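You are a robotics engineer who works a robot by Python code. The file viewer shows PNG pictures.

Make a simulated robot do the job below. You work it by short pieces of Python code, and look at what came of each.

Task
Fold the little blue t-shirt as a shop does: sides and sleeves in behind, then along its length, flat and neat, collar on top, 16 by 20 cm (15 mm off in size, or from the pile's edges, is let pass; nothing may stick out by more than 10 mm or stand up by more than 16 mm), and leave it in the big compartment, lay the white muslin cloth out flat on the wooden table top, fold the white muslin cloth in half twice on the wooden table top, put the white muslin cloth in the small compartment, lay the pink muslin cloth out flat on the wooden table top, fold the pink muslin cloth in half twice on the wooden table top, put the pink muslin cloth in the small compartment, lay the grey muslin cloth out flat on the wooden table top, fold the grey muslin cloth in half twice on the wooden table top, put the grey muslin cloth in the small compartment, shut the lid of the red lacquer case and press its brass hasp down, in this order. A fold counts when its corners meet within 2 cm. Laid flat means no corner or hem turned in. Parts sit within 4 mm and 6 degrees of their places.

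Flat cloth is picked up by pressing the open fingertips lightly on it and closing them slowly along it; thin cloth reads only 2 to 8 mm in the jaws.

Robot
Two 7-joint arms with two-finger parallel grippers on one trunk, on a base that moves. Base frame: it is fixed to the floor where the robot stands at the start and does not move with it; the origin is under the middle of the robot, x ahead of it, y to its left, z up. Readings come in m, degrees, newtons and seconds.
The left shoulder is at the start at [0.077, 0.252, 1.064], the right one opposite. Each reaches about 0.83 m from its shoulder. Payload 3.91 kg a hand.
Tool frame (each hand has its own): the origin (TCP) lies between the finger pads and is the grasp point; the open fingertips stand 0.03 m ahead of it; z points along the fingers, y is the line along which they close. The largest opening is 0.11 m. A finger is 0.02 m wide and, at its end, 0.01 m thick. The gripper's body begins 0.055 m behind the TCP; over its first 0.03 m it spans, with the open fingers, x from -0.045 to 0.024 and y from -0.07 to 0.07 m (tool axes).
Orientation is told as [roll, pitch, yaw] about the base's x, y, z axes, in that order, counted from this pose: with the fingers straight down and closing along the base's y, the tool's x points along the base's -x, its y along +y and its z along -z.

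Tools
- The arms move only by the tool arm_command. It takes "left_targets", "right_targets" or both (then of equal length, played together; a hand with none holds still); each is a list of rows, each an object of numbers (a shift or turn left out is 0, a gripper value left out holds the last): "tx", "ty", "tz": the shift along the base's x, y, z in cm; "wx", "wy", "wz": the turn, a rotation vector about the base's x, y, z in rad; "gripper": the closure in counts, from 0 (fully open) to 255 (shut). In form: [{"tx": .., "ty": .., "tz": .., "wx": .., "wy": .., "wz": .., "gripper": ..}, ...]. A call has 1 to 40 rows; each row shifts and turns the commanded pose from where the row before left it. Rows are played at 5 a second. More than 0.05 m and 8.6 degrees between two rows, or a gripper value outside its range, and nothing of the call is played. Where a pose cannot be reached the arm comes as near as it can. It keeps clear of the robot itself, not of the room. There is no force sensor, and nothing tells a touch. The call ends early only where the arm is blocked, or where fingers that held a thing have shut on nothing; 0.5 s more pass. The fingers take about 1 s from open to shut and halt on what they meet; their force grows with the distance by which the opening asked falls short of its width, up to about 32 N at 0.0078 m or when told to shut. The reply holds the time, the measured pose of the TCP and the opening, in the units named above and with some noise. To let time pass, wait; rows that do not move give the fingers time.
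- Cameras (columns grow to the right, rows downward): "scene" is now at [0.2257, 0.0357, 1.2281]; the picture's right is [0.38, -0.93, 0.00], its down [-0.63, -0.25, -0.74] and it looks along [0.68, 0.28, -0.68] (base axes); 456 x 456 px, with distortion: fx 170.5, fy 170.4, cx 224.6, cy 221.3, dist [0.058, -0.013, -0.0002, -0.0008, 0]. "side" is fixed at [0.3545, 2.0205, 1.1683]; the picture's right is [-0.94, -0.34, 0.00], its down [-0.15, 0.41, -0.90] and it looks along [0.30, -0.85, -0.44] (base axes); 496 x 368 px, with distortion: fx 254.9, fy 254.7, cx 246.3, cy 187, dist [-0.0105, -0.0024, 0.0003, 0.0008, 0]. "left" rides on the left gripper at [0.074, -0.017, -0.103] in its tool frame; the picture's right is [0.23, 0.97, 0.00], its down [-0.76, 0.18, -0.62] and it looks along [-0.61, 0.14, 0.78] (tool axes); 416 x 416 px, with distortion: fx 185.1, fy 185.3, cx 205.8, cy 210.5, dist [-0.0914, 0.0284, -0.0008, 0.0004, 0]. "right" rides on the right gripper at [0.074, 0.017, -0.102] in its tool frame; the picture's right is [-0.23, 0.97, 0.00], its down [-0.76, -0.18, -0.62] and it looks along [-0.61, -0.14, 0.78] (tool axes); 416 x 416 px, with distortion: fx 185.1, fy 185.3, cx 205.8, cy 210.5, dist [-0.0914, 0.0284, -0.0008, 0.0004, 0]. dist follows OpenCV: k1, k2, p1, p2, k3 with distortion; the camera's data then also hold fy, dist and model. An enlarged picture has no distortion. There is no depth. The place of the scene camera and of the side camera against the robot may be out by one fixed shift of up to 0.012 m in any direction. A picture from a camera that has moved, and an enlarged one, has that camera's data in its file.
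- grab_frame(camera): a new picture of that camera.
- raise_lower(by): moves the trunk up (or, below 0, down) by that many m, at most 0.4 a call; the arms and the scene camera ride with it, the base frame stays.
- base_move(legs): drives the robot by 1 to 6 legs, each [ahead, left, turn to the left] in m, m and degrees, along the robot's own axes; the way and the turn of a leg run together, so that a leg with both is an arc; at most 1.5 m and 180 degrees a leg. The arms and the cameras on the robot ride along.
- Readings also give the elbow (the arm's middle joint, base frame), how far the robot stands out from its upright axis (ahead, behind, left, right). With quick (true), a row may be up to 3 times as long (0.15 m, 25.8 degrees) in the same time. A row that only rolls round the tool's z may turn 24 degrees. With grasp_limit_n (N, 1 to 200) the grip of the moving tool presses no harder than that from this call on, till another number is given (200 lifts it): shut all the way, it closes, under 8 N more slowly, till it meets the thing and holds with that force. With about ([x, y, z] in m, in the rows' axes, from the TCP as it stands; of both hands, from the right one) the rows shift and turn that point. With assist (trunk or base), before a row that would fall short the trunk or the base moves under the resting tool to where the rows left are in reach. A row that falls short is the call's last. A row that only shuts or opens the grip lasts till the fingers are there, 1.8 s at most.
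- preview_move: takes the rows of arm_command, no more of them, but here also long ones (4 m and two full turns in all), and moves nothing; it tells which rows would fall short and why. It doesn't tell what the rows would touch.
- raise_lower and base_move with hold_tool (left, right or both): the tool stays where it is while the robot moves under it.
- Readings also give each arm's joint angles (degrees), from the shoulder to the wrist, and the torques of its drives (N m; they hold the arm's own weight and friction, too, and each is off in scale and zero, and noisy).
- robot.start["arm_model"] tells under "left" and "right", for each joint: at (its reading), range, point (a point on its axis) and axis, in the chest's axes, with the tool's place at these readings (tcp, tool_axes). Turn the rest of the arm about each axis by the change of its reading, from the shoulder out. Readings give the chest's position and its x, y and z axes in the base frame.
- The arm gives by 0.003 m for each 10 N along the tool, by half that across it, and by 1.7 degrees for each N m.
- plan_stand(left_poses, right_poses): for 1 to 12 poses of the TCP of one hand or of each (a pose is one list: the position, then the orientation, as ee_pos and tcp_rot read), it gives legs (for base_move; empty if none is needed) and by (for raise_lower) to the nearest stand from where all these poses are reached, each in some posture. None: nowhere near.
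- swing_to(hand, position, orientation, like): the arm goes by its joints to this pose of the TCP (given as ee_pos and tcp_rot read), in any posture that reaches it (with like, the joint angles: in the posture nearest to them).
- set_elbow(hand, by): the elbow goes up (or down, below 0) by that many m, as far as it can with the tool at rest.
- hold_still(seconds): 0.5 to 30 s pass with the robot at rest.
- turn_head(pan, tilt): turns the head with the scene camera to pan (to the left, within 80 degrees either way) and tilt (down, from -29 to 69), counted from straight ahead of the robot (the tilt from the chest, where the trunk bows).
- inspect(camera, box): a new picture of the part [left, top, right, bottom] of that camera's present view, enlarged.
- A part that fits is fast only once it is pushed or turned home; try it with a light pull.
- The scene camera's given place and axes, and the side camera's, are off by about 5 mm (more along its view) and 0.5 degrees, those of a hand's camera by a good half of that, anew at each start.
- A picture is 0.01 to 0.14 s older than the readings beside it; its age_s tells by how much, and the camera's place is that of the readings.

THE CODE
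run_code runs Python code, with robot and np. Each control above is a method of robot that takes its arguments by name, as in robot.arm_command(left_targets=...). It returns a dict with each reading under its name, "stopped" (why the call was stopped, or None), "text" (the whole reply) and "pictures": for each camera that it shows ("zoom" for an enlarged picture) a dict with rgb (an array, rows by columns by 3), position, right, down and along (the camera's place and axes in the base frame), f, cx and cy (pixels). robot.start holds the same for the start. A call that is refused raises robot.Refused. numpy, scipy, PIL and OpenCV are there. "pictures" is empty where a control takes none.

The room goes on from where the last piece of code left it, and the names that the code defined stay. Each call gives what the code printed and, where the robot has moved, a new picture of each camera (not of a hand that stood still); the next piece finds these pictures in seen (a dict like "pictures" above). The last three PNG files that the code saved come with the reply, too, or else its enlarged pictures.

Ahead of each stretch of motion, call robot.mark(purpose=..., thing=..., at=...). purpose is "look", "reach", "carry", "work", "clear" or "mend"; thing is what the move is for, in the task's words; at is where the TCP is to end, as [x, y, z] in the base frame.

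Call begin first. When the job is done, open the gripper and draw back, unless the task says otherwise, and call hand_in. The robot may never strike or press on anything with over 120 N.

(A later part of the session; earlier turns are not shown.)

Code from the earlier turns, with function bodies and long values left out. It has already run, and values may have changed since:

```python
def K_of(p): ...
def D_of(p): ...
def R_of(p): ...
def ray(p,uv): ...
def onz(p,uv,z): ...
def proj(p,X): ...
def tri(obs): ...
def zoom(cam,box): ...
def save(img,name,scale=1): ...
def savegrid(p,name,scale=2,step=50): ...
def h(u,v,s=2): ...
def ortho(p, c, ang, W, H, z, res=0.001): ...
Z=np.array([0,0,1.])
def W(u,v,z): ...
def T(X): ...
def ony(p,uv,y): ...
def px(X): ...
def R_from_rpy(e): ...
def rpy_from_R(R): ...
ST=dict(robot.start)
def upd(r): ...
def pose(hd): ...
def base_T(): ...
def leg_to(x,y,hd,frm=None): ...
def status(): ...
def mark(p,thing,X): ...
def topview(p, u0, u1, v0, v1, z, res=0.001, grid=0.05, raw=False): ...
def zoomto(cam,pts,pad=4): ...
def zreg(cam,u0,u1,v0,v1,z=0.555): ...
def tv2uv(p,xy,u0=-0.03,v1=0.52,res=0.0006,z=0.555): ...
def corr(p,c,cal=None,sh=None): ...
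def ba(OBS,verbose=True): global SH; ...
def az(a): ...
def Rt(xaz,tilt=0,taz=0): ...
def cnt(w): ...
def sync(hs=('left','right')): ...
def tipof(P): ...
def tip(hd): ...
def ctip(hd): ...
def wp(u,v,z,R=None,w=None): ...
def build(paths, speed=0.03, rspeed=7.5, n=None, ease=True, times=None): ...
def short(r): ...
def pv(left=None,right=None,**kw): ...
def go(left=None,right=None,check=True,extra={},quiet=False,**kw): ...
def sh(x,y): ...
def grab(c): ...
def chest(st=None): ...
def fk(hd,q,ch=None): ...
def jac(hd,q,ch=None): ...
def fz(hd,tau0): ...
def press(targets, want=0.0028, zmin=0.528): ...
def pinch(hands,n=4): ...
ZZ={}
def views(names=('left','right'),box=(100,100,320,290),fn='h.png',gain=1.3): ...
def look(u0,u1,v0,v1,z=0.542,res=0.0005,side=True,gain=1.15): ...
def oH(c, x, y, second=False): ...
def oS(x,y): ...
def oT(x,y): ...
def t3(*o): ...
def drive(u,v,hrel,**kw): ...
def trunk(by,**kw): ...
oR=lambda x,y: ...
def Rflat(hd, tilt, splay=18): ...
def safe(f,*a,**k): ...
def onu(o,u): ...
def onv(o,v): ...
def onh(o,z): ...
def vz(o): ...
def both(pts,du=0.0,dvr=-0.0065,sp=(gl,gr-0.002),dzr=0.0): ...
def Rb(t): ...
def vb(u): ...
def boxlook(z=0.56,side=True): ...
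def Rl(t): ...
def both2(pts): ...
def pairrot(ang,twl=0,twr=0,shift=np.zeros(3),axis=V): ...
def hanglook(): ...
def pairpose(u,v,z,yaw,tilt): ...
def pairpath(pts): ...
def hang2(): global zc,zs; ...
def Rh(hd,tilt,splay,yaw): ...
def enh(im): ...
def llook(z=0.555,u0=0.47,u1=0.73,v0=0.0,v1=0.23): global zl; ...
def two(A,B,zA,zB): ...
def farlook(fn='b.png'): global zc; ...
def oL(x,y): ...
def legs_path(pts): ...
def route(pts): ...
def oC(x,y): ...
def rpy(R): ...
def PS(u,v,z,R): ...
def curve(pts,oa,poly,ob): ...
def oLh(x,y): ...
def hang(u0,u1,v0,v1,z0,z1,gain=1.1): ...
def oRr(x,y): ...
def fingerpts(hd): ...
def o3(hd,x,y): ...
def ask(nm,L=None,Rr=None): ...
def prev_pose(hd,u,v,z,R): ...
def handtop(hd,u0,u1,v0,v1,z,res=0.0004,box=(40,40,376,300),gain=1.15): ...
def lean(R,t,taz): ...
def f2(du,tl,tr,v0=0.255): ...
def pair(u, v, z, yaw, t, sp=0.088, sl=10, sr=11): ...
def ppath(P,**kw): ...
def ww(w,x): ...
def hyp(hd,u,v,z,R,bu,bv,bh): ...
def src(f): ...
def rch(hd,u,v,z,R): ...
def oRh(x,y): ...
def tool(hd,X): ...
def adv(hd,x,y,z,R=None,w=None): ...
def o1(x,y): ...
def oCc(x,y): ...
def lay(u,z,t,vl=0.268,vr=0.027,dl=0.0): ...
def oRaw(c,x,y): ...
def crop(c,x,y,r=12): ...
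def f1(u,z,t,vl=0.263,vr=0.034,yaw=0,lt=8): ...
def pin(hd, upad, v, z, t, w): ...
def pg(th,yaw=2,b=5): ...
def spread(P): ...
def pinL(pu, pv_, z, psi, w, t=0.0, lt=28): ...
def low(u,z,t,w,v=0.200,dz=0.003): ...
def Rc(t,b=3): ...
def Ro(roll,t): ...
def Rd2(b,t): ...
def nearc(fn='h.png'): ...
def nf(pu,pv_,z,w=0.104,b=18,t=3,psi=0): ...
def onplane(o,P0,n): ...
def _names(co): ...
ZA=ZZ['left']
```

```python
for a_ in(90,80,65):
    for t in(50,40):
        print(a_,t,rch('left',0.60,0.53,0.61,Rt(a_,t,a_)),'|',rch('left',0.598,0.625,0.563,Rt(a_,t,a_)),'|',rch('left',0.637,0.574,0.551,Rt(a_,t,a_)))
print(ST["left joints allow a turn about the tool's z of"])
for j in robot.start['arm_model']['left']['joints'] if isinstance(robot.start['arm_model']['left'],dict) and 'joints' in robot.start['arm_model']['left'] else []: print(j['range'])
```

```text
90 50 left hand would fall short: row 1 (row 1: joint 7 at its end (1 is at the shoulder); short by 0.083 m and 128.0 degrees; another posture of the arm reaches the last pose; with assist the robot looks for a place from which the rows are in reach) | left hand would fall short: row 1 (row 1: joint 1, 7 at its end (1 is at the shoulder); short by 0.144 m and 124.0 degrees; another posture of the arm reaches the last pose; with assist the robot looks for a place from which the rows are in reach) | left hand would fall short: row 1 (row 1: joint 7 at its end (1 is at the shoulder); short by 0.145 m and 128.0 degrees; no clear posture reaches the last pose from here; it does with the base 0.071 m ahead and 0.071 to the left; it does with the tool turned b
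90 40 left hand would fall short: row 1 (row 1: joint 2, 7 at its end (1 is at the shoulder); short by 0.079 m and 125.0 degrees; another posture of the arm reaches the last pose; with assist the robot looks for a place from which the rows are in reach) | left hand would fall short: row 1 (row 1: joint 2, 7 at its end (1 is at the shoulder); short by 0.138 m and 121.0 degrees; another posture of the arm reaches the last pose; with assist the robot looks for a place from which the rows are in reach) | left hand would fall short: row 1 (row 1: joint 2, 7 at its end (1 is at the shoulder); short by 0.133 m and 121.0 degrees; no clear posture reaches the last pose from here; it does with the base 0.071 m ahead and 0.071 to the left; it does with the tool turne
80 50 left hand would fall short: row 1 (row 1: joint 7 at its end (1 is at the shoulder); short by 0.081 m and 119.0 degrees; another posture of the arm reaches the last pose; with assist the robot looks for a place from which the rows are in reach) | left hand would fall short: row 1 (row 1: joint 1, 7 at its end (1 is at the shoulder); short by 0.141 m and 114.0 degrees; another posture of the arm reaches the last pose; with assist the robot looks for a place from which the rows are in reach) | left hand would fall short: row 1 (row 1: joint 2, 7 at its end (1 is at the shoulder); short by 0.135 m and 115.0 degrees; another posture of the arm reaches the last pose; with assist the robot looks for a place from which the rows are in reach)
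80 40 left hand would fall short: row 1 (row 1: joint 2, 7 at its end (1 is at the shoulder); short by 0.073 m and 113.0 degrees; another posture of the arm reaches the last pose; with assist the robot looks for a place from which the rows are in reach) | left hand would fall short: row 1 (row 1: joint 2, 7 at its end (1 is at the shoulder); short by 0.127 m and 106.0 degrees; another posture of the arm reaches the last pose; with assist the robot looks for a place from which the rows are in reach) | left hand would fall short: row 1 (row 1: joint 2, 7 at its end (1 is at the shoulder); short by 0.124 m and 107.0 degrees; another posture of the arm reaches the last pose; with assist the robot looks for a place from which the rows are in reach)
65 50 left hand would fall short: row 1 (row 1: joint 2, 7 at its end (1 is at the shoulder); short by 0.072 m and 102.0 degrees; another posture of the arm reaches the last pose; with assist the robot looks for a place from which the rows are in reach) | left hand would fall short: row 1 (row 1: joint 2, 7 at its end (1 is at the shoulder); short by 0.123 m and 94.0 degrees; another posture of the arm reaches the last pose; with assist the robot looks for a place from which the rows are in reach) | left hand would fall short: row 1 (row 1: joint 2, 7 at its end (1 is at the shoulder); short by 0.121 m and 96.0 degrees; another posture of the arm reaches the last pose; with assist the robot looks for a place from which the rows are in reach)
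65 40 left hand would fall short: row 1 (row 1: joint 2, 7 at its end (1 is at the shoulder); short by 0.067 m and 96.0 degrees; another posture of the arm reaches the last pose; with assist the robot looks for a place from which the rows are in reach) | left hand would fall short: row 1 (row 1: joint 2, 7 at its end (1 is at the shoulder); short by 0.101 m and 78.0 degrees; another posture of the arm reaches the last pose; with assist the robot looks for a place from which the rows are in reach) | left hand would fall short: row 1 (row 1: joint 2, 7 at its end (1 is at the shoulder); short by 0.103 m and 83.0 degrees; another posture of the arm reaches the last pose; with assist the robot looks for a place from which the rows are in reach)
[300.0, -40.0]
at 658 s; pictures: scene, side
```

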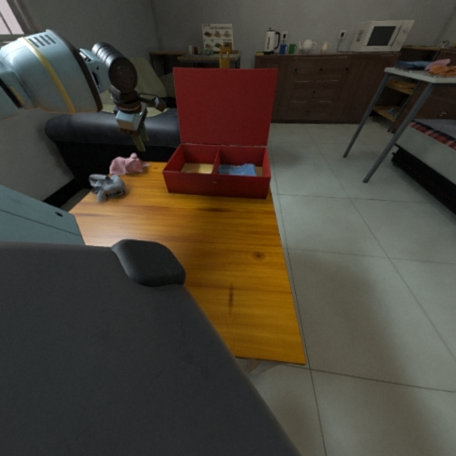

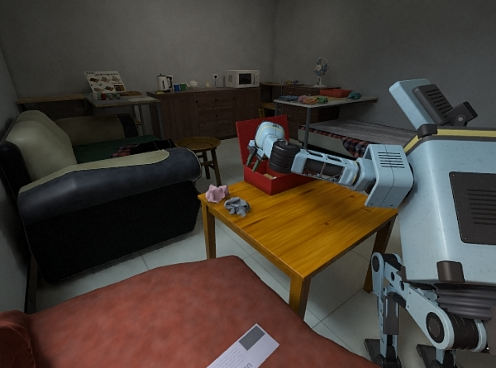

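```python
for a_,t in((85,50),(70,50),(70,40)):
    Rg=Rt(a_,t,a_)
    for tg in((0.598,0.625,0.563),(0.637,0.574,0.551)):
        X=W(*tg); pre=X-0.05*Rg[:,2]
        print(a_,t,tg); pv(left=[wp(0.56,0.49,0.69,lean(Rt(180),25,50)),(pre+Z*0.04,Rg,None),(pre,Rg,None),(X,Rg,None)],speed=0.04,rspeed=8.3)
```

```text
85 50 (0.598, 0.625, 0.563)
preview 28 rows: every row is in reach
85 50 (0.637, 0.574, 0.551)
preview 28 rows: every row is in reach
70 50 (0.598, 0.625, 0.563)
preview 30 rows: every row is in reach
70 50 (0.637, 0.574, 0.551)
preview 30 rows: every row is in reach
70 40 (0.598, 0.625, 0.563)
preview 29 rows: every row is in reach
70 40 (0.637, 0.574, 0.551)
preview 29 rows: every row is in reach
at 658 s; pictures: scene, side
```

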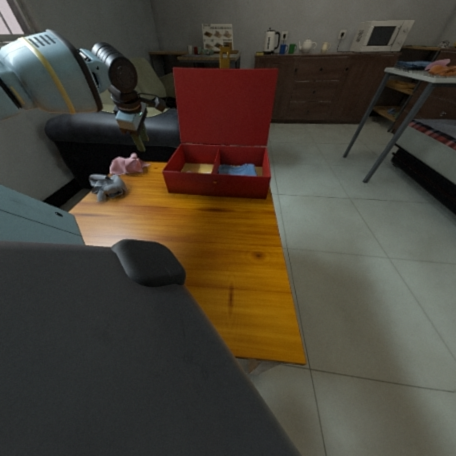

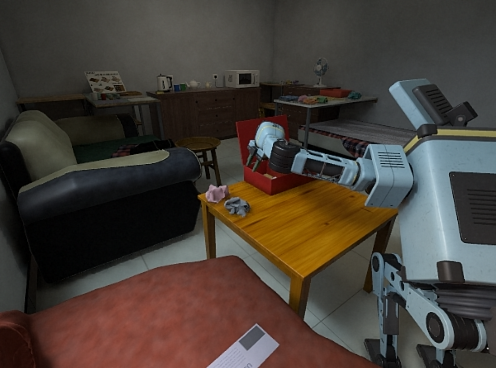

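```python
mark('reach','pink muslin cloth',W(0.60,0.62,0.563))
go(left=[wp(0.575,0.50,0.67,lean(Rt(178),28,50),0.035),wp(0.606,0.54,0.615,Rt(80,48,80),0.028)],speed=0.04,rspeed=8.4)
status()
hang(0.56,0.72,0.50,0.68,0.535,0.62)
ZZ['left']=corr(zoomto('left',[W(u,v,z_) for u in(0.57,0.70) for v in(0.54,0.66) for z_ in(0.535,0.6)]),'left'); save(np.clip(ZZ['left']['rgb']*1.2,0,255),'h.png',2)
```

```text
left tip [0.6068 0.5391 0.6145] err mm [ 0.7533 -0.9348 -0.535 ] w 0.0281 rot err 0.14 rows 26
t 663.0 stopped None base [  -0.2914    0.2808 -135.2   ] chest [-0.1991  0.189   0.818 ] travel [-0.076, 0.438]
left [0.6029 0.5171 0.6345] w 0.0281 q [-8.3, 119.6, 10.1, 57.0, 86.0, -79.0, -64.7] elbow [0.3018 0.4488 0.8779]
right [-0.1699 -0.2287  0.4506] w 0.0299 q [94.3, 62.0, -74.1, 125.9, 62.1, -83.4, -12.3] elbow [-0.4679 -0.296   0.689 ]
at 663 s; pictures: scene, left, side, b.png, a.png, h.png
```

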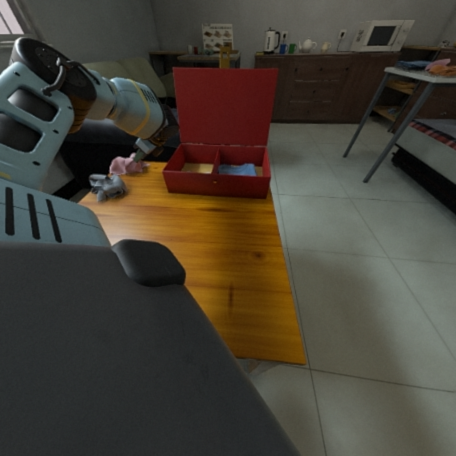

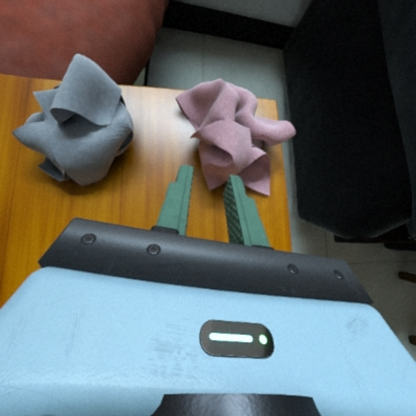

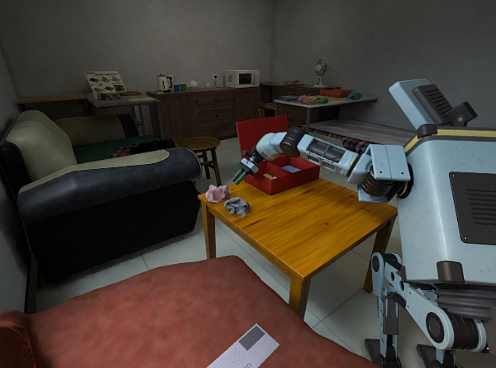

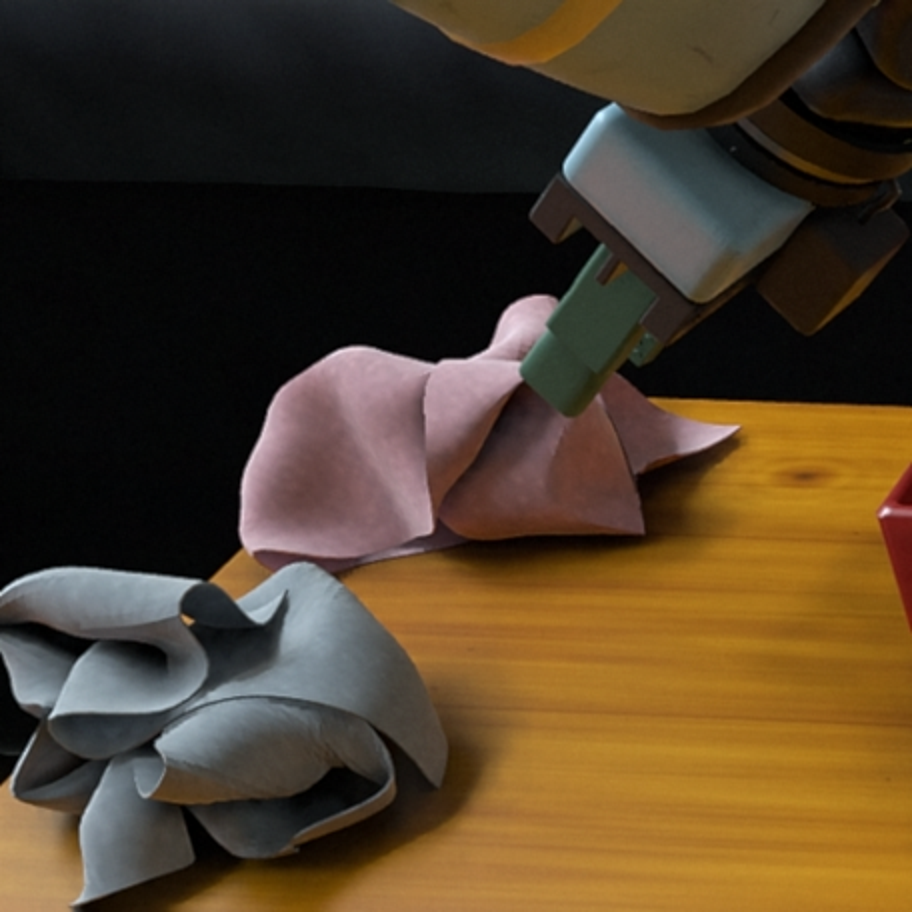

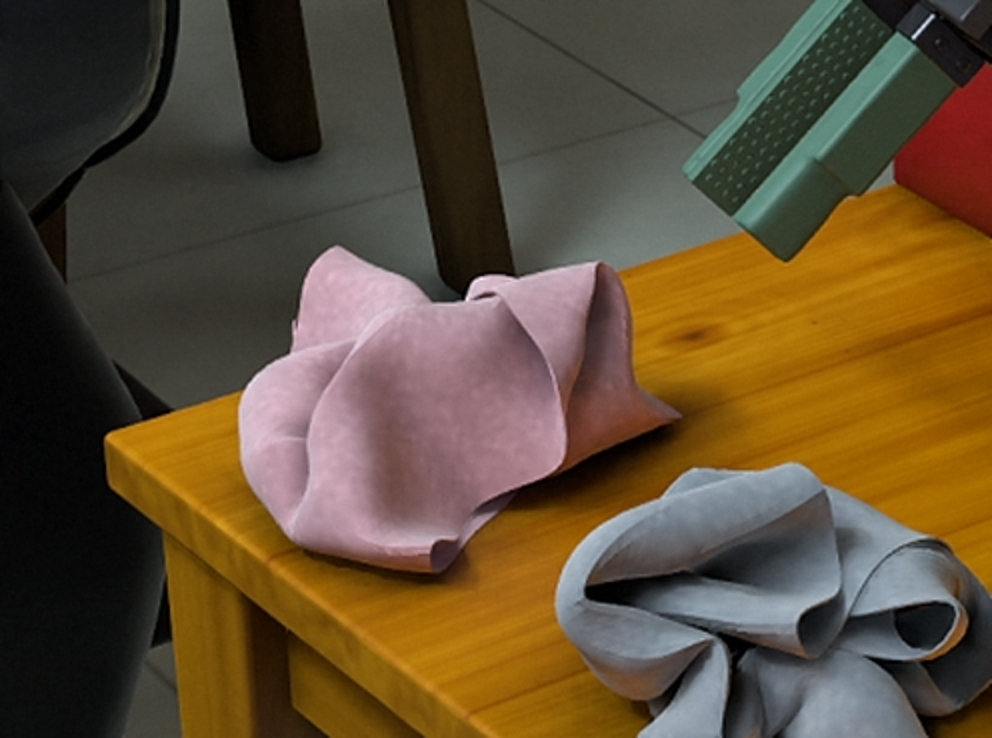

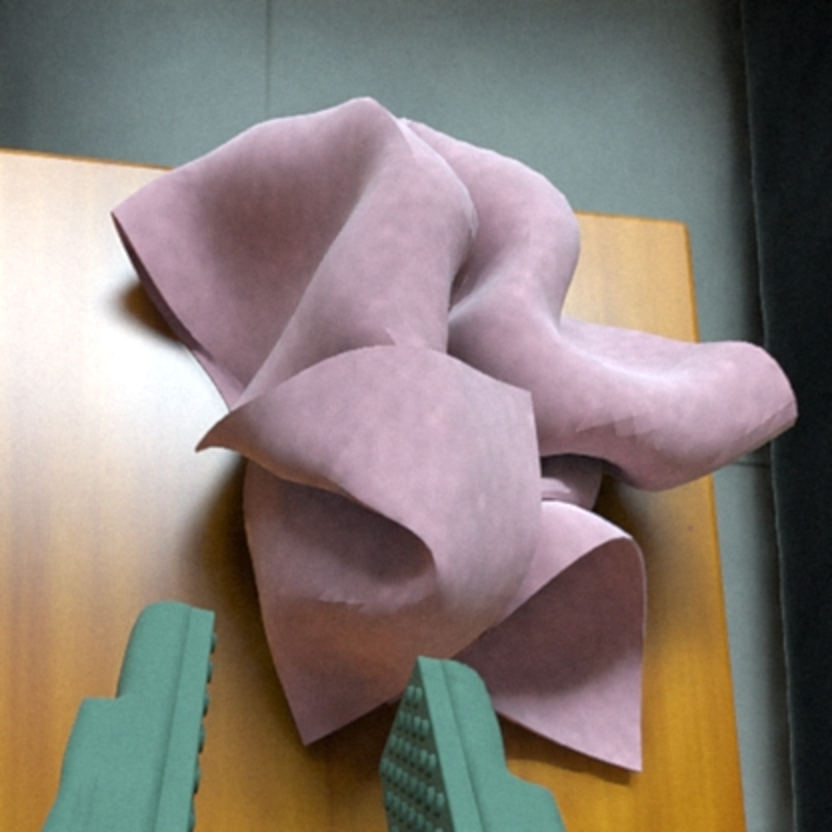

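```python
print('C',t3(oLh(197,448),oC(433,533)),t3(oLh(197,448),oS(558,470)),t3(oLh(197,448),oC(433,533),oS(558,470)))
print('B',t3(oLh(306,744),oC(645,534),oS(683,417)))
print('hem a'); curve([(225,448),(250,459),(280,477),(320,487),(360,502),(400,525),(428,550)],oLh,[(558,470),(565,445),(565,415),(572,385),(582,358),(588,310),(595,265)],oS)
curve([(225,448),(250,459),(280,477),(320,487),(360,502),(400,525),(428,550)],oLh,[(433,533),(438,505),(452,485),(478,460),(492,425),(512,395),(525,380)],oC)
print('hem b'); curve([(212,428),(232,408),(270,388),(320,365),(370,348)],oLh,[(433,533),(431,500),(427,460),(424,420),(426,385),(435,366)],oC)
print('B hem2'); curve([(290,690),(265,620),(248,550),(244,490)],oLh,[(645,534),(560,534),(480,540),(455,532),(440,515)],oC)
```

```text
C (array([0.596 , 0.6126, 0.5501]), array([3., 3.])) (array([0.5936, 0.6126, 0.553 ]), array([1.9, 1.9])) (array([0.5948, 0.6112, 0.5512]), array([3.5, 2.7, 1.1]))
B (array([0.6198, 0.5506, 0.5388]), array([2.9, 2. , 1.4]))
hem a
(225, 448) [573. 383.] [0.5983 0.6015 0.5754] [0. 0.]
(250, 459) [583. 349.] [0.602  0.5952 0.5831] [0.1 0.1]
(280, 477) [585. 332.] [0.6072 0.5909 0.5853] [0. 0.]
(320, 487) [590. 297.] [0.6129 0.5852 0.593 ] [0. 0.]
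(360, 502) [595. 267.] [0.6184 0.5797 0.599 ] [0. 0.]
(400, 525) [595. 265.] [0.6251 0.5763 0.5968] [1.1 1.1]
(428, 550) [595. 265.] [0.6306 0.5732 0.594 ] [1.4 1.4]
(225, 448) [433. 533.] [0.6023 0.6164 0.5461] [2.1 2.1]
(250, 459) [433. 533.] [0.6078 0.6185 0.5423] [0.2 0.2]
(280, 477) [454. 483.] [0.6116 0.6054 0.5596] [0.1 0.1]
(320, 487) [469. 468.] [0.6198 0.6031 0.5609] [0.1 0.1]
(360, 502) [490. 431.] [0.6254 0.5942 0.5722] [0. 0.]
(400, 525) [512. 395.] [0.6302 0.5842 0.5831] [0. 0.]
(428, 550) [525. 380.] [0.6338 0.5787 0.5869] [0.9 0.9]
hem b
(212, 428) [426. 388.] [0.5931 0.5877 0.6038] [0.3 0.3]
(232, 408) [426. 388.] [0.5968 0.5915 0.6021] [1.3 1.3]
(270, 388) [426. 387.] [0.6038 0.5968 0.5993] [1.9 1.9]
(320, 365) [426. 385.] [0.6135 0.6042 0.595 ] [2.5 2.5]
(370, 348) [426. 385.] [0.6241 0.612  0.5896] [2.7 2.7]
B hem2
(290, 690) [594. 534.] [0.6168 0.5657 0.5391] [0.1 0.1]
(265, 620) [541. 535.] [0.6109 0.5812 0.5412] [0.1 0.1]
(248, 550) [492. 539.] [0.6073 0.5973 0.5412] [0.1 0.1]
(244, 490) [451. 528.] [0.6058 0.6092 0.5459] [0. 0.]
at 663 s; pictures: none, as the robot has not moved
```

```python
Rg=Rt(88,50,88); Xg=W(0.631,0.569,0.553)
mark('reach','pink muslin cloth',Xg)
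go(left=[(Xg-0.055*Rg[:,2]+Z*0.004,Rg,0.022),(Xg-0.028*Rg[:,2],Rg,0.022)],speed=0.02)
status()
hang(0.58,0.70,0.52,0.62,0.535,0.61)
views(('left',),box=(150,110,280,230),gain=1.2)
```

```text
left tip [0.631  0.5474 0.5709] err mm [ 0.7901 -0.167  -0.1013] w 0.0211 rot err 0.22 rows 5
t 664.6 stopped None base [  -0.2914    0.2808 -135.2   ] chest [-0.1993  0.1891  0.8181] travel [-0.076, 0.438]
left [0.6302 0.5244 0.5901] w 0.0211 q [-46.8, 130.1, 25.3, 14.4, 104.8, -79.6, -78.9] elbow [0.3214 0.3722 0.7649]
right [-0.1699 -0.2287  0.4507] w 0.0299 q [94.3, 62.0, -74.1, 125.9, 62.1, -83.4, -12.3] elbow [-0.4679 -0.296   0.689 ]
at 665 s; pictures: scene, left, side, b.png, a.png, h.png
```

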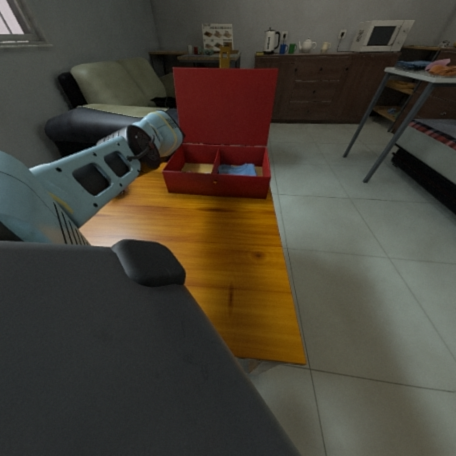

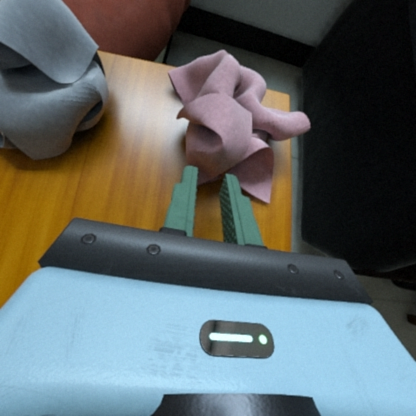

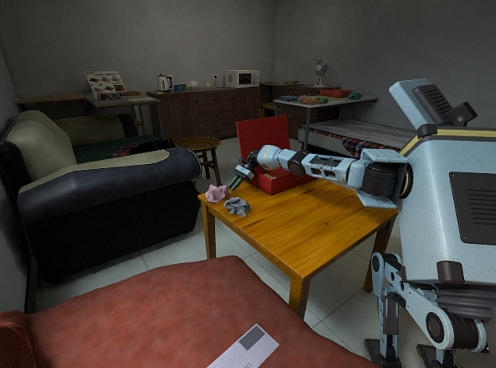

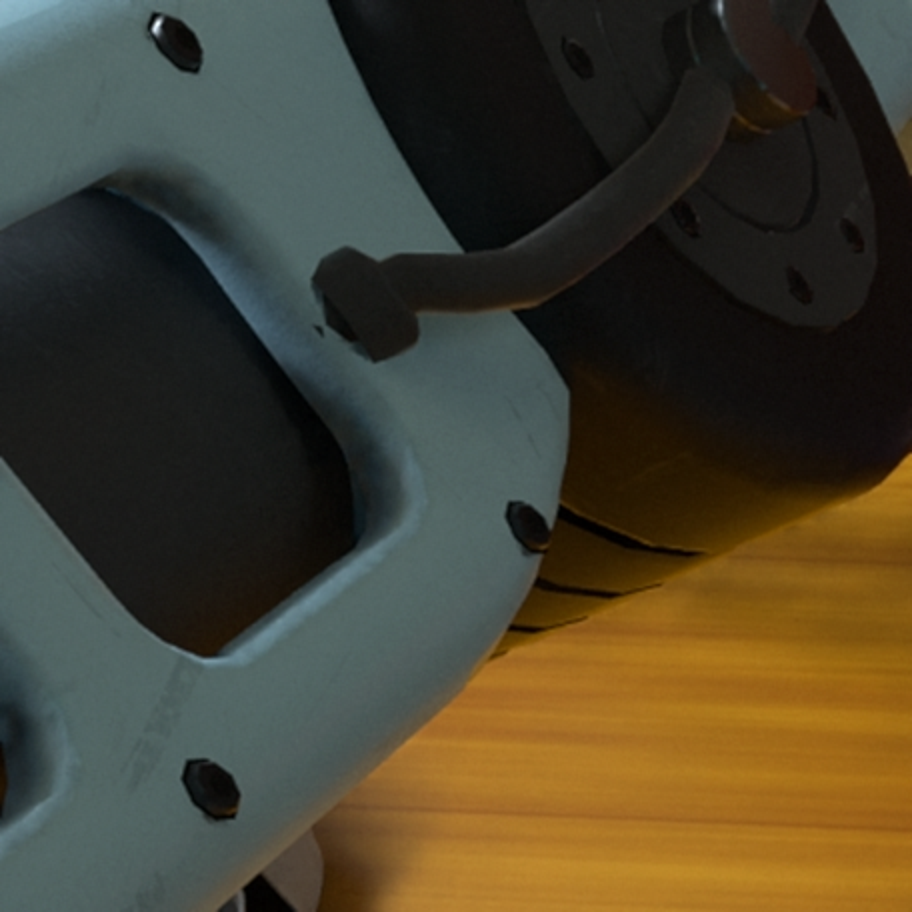

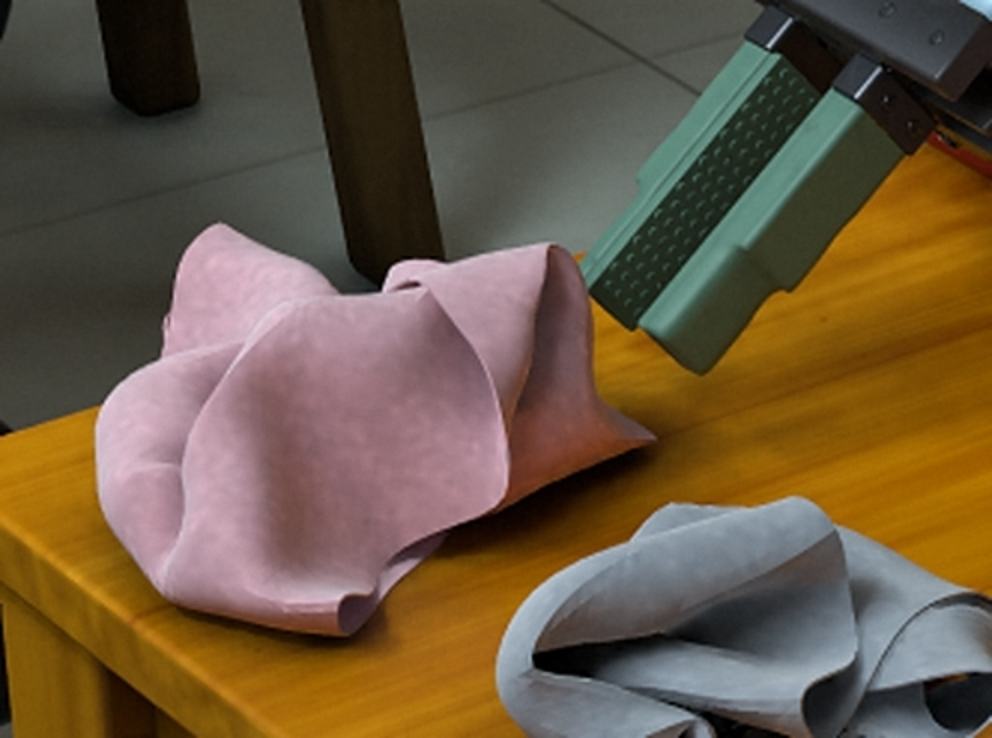

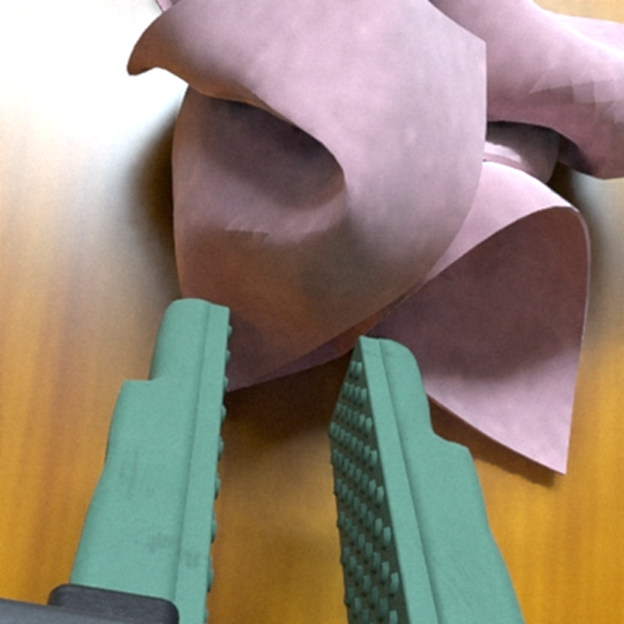

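```python
SCp=ZZ['scene']
old=[(0.6348,0.5553,0.5452),(0.6367,0.5558,0.561),(0.6366,0.5578,0.5776),(0.636,0.5652,0.5889)]
px=[tuple(proj(SCp,np.array([W(*o)]))[0]) for o in old]
oP=lambda x,y:(SCp,(x,y))
curve(px,oP,[(228,392),(300,362),(360,322),(420,283),(450,245),(472,200),(484,150),(486,42)],lambda x,y:oH('left',x,y))
print(t3(oH('left',567,473),oP(*proj(SCp,np.array([W(0.7028,0.5484,0.5366)]))[0])))
print('A hem',[onh(oH('left',x,y),0.538).round(3) for x,y in((567,473),(430,400),(370,335))])
curve([(657,439),(630,420),(605,402)],oS,[(200,402),(228,392),(300,362),(360,322),(420,283),(450,245)],lambda x,y:oH('left',x,y))
```

```text
(np.float64(300.9610480717565), np.float64(246.6838424173252)) [228. 392.] [0.6222 0.5489 0.5525] [1.4 1.4]
(np.float64(290.27547299817184), np.float64(214.23595062409834)) [266. 376.] [0.6269 0.5496 0.5664] [0. 0.]
(np.float64(273.8137165930592), np.float64(181.22475161309058)) [381. 308.] [0.6451 0.5632 0.5732] [0. 0.]
(np.float64(249.22413295533977), np.float64(158.2431253725332)) [458. 229.] [0.6562 0.5781 0.5787] [0. 0.]
(array([0.7018, 0.5491, 0.5369]), array([1.1, 1.1]))
A hem [array([0.701, 0.55 , 0.538]), array([0.668, 0.561, 0.538]), array([0.653, 0.574, 0.538])]
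(657, 439) [200. 402.] [0.6171 0.5511 0.5406] [0.3 0.3]
(630, 420) [235. 389.] [0.6237 0.5541 0.5439] [0. 0.]
(605, 402) [268. 375.] [0.6298 0.5571 0.5472] [0.1 0.1]
at 665 s; pictures: none, as the robot has not moved
```

```python
Rg=Rt(85,50,85); Xg=W(0.635,0.571,0.555)
go(left=[(Xg-0.02*Rg[:,2],Rg,0.031),(Xg,Rg,0.031)],speed=0.01)
status()
hang(0.58,0.70,0.52,0.62,0.535,0.61)
views(('left',),box=(150,110,280,230),gain=1.2)
```

```text
left tip [0.6356 0.5699 0.5543] err mm [ 0.5547 -1.0937 -0.6637] w 0.0309 rot err 0.2 rows 5
t 666.0 stopped None base [  -0.2914    0.2808 -135.2   ] chest [-0.1992  0.189   0.818 ] travel [-0.076, 0.438]
left [0.6336 0.5471 0.5737] w 0.0309 q [-47.9, 127.7, 25.7, 16.1, 104.4, -74.6, -80.1] elbow [0.3192 0.3864 0.762 ]
right [-0.1699 -0.2287  0.4507] w 0.0299 q [94.3, 62.0, -74.1, 125.9, 62.1, -83.4, -12.3] elbow [-0.4679 -0.296   0.689 ]
at 666 s; pictures: scene, left, side, b.png, a.png, h.png
```

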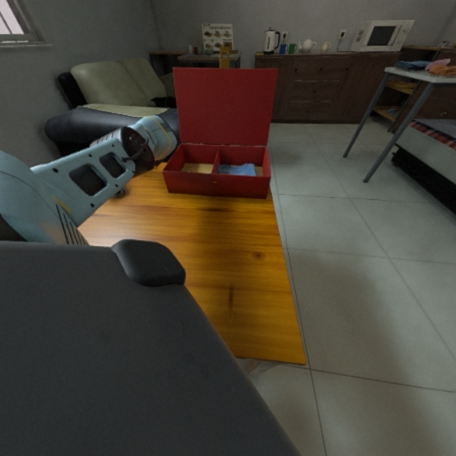

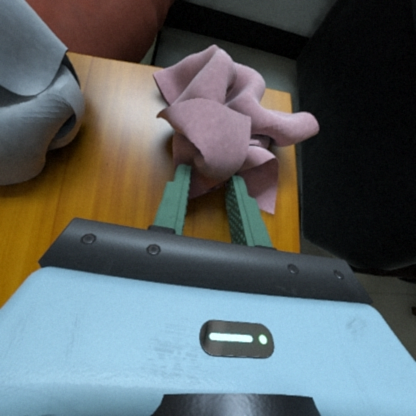

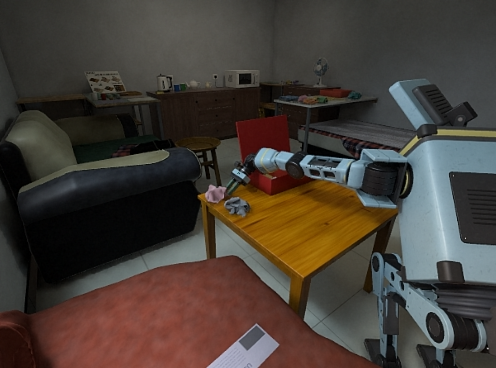

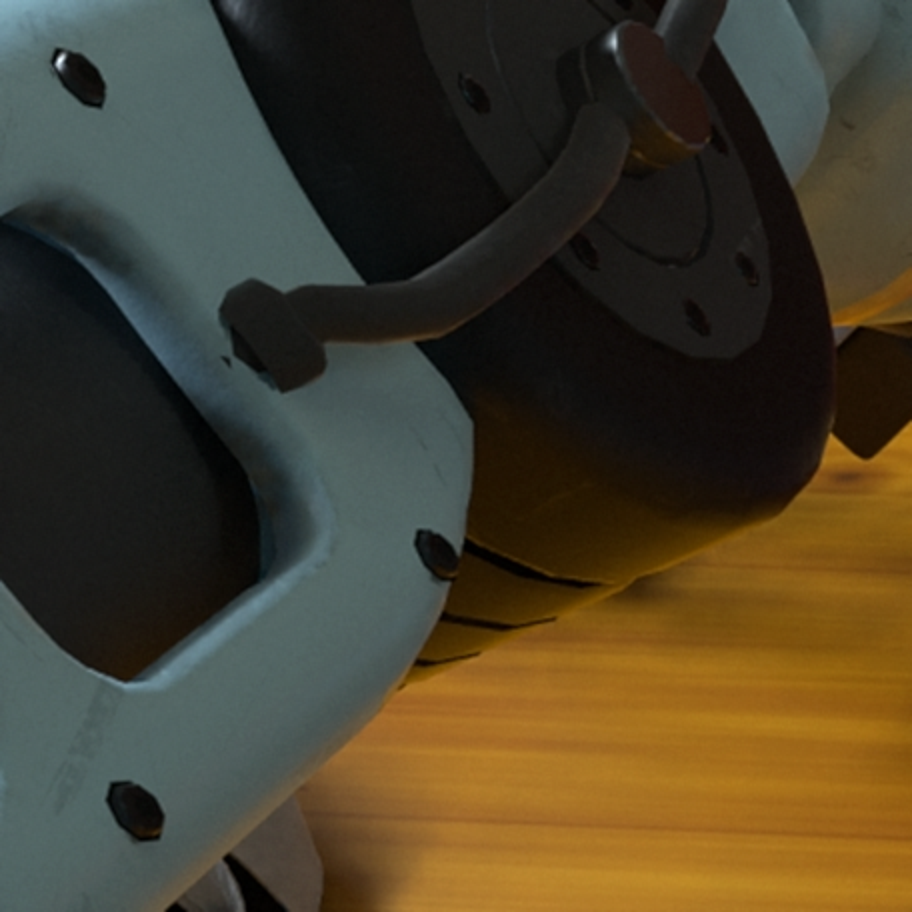

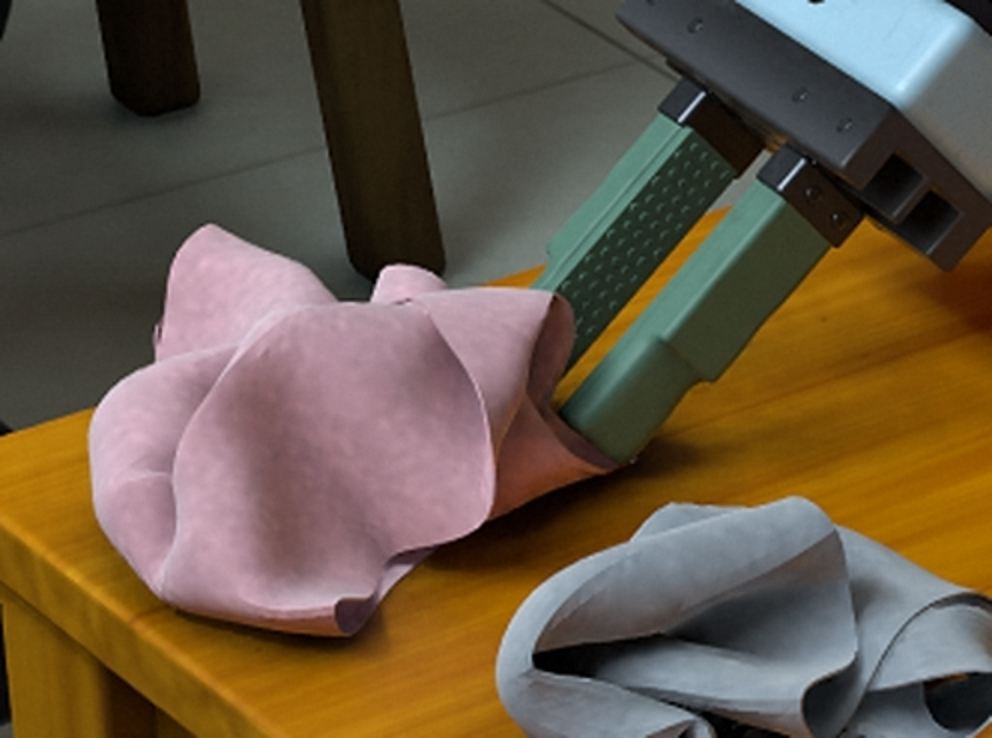

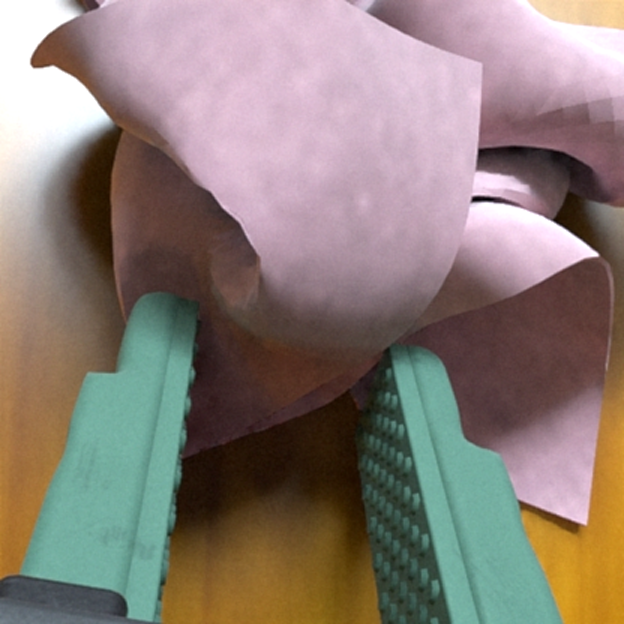

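```python
z=zoom('left',(195,150,260,215)); ZZ['left']=corr(z,'left'); save(np.clip(z['rgb']*1.6,0,255),'a.png',2)
```

```text
at 666 s; pictures: a.png
```

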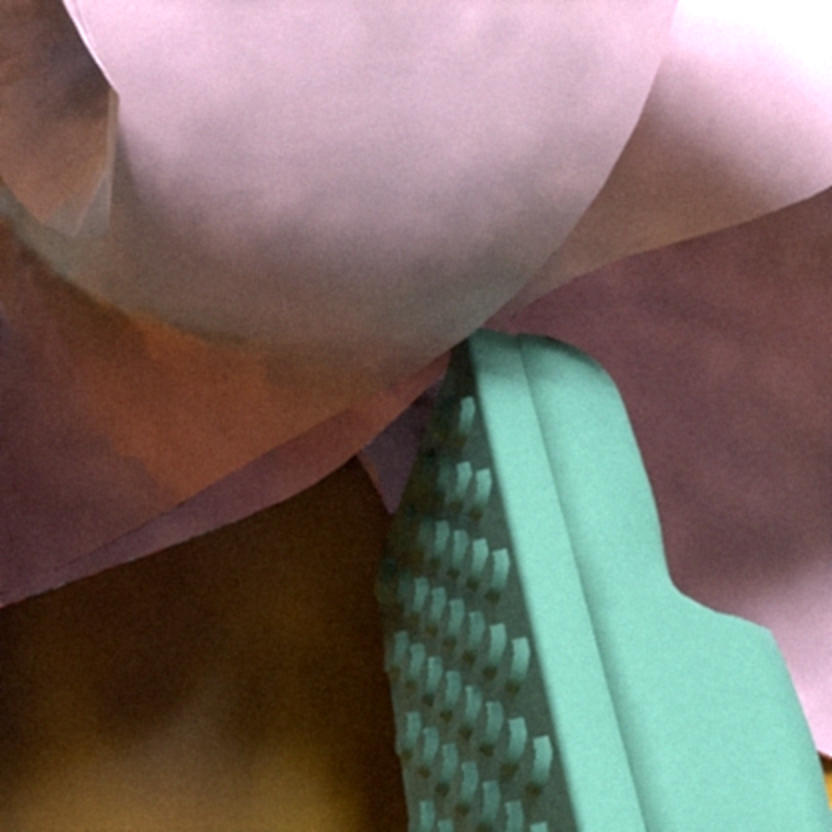

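```python
go(left=[wp(0.634,0.582,0.554)],n=2)
pinch(['left'],4)
mark('carry','pink muslin cloth',W(0.56,0.56,0.80))
go(left=[wp(0.628,0.58,0.60,Rt(85,44,75)),wp(0.60,0.57,0.70,Rt(88,30,50))],speed=0.03)
status()
hang(0.50,0.72,0.48,0.70,0.535,0.72)
views(('left',),box=(100,60,320,260),gain=1.2)
```

```text
left tip [0.6344 0.5812 0.5536] err mm [ 0.4023 -0.8403 -0.3637] w 0.0309 rot err 0.21 rows 2
left tip [0.6344 0.581  0.5537] err mm [ 0.3722 -0.9785 -0.2637] w 0.0018 rot err 0.21 rows 4
left tip [0.6009 0.5691 0.7   ] err mm [ 0.8526 -0.9402  0.0205] w 0.0018 rot err 0.19 rows 7
t 670.1 stopped None base [  -0.2914    0.2808 -135.2   ] chest [-0.1993  0.1891  0.8183] travel [-0.076, 0.438]
left [0.5911 0.5576 0.726 ] w 0.0018 q [39.5, 88.9, 24.7, 68.8, 53.6, -95.7, -75.0] elbow [0.2454 0.572  0.807 ]
right [-0.1699 -0.2288  0.4508] w 0.0299 q [94.3, 62.0, -74.2, 125.9, 62.1, -83.4, -12.3] elbow [-0.4684 -0.2953  0.6891]
at 671 s; pictures: scene, left, side, b.png, a.png, h.png
```

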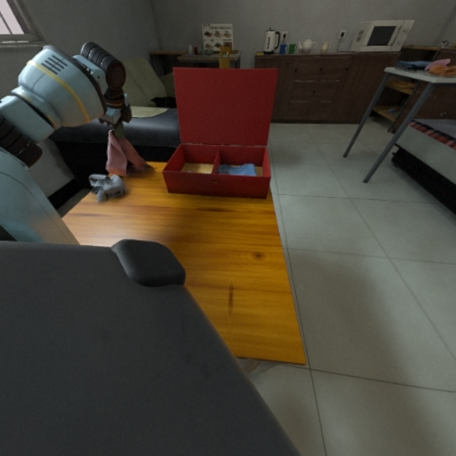

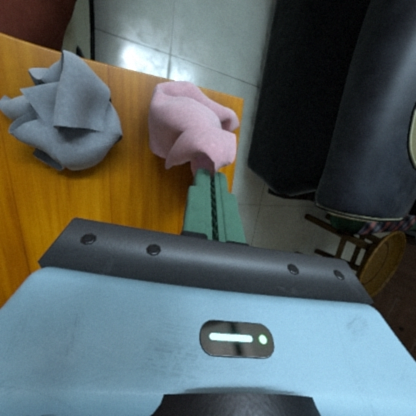

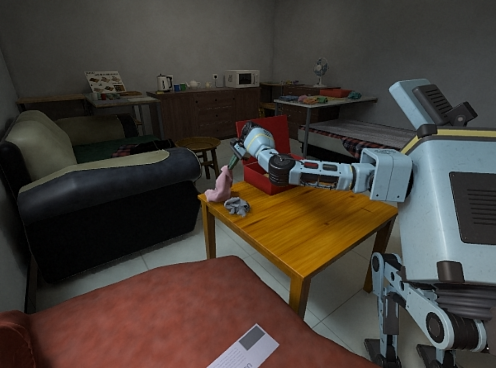

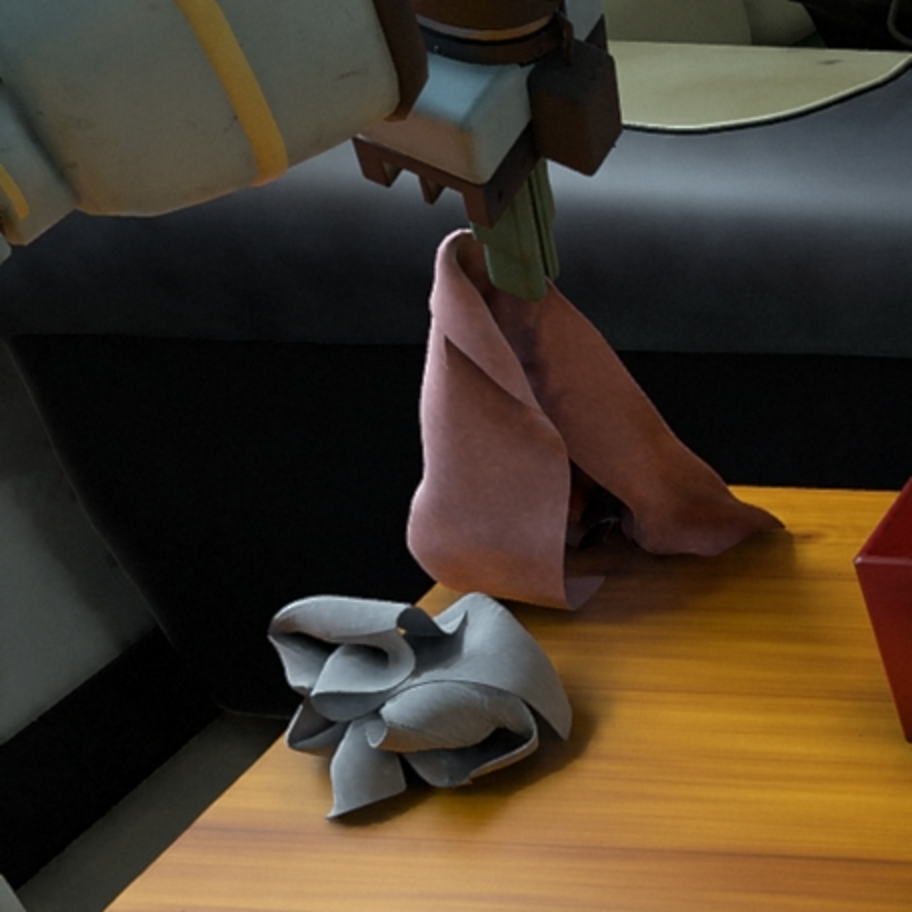

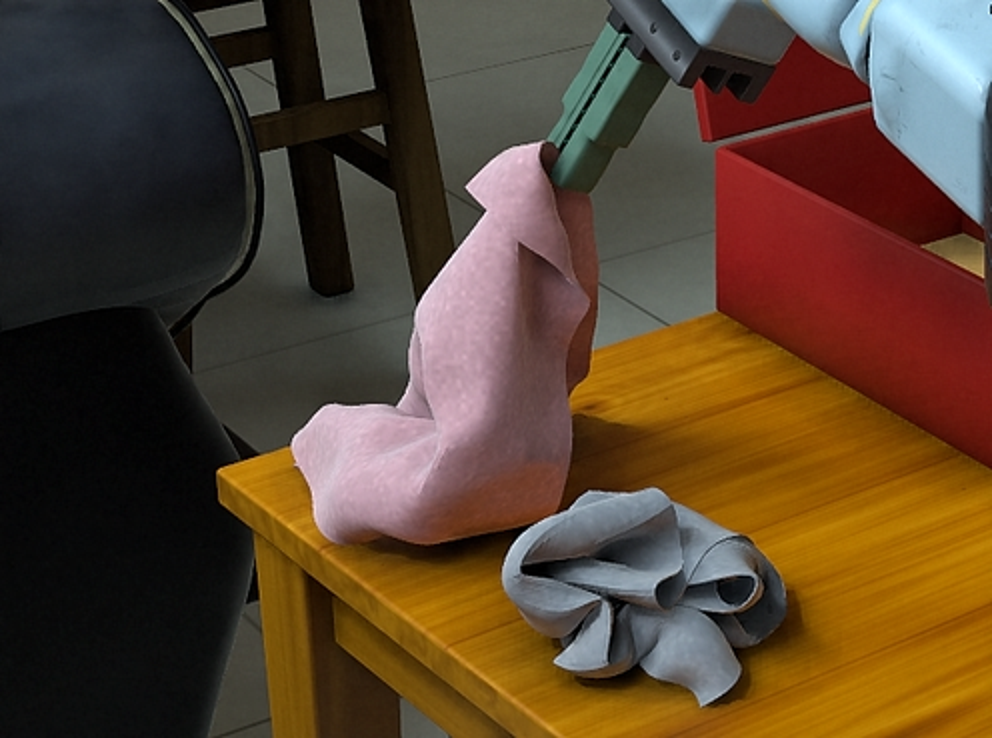

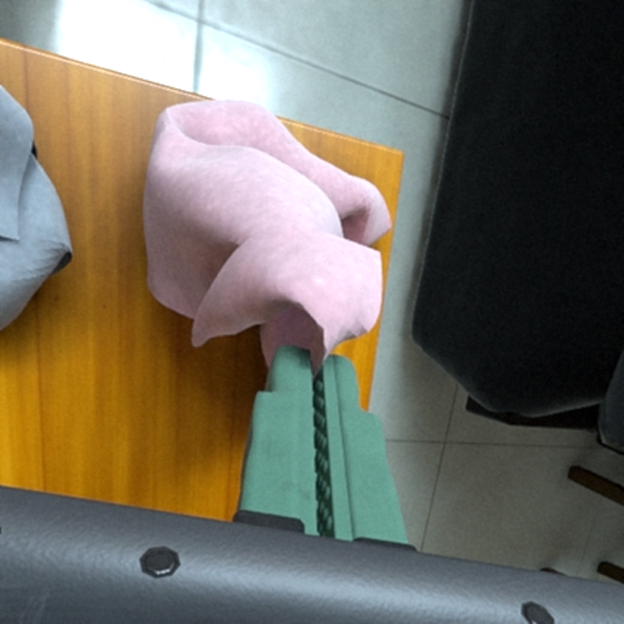

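```python
mark('carry','pink muslin cloth',W(0.30,0.30,0.90))
trunk(0.25)
go(left=[wp(0.44,0.47,0.945,Rt(90,22,20)),wp(0.31,0.31,0.90,Rt(90,15,330))],speed=0.04)
drive(-0.292,0.27,-90,hold_tool='left')
upd(robot.turn_head(pan=0,tilt=45))
status()
hang(0.20,0.42,0.18,0.44,0.58,0.92)
```

```text
left tip [0.3098 0.31   0.9005] err mm [-0.1553  0.0089  0.5325] w 0.0018 rot err 0.45 rows 12
t 683.7 stopped None base [  -0.287     0.2698 -105.2   ] chest [-0.2317  0.2555  1.0731] travel [-0.325, 0.189]
left [0.3038 0.3091 0.9299] w 0.0018 q [-22.6, 145.0, 51.1, 103.3, 104.7, -57.7, -17.0] elbow [0.1313 0.596  1.2122]
right [ 0.0669 -0.1082  0.7006] w 0.0299 q [70.4, 51.6, -56.0, 112.7, 59.1, -92.0, -23.8] elbow [-0.198  -0.2689  0.895 ]
at 684 s; pictures: scene, right, left, side, b.png, a.png
```

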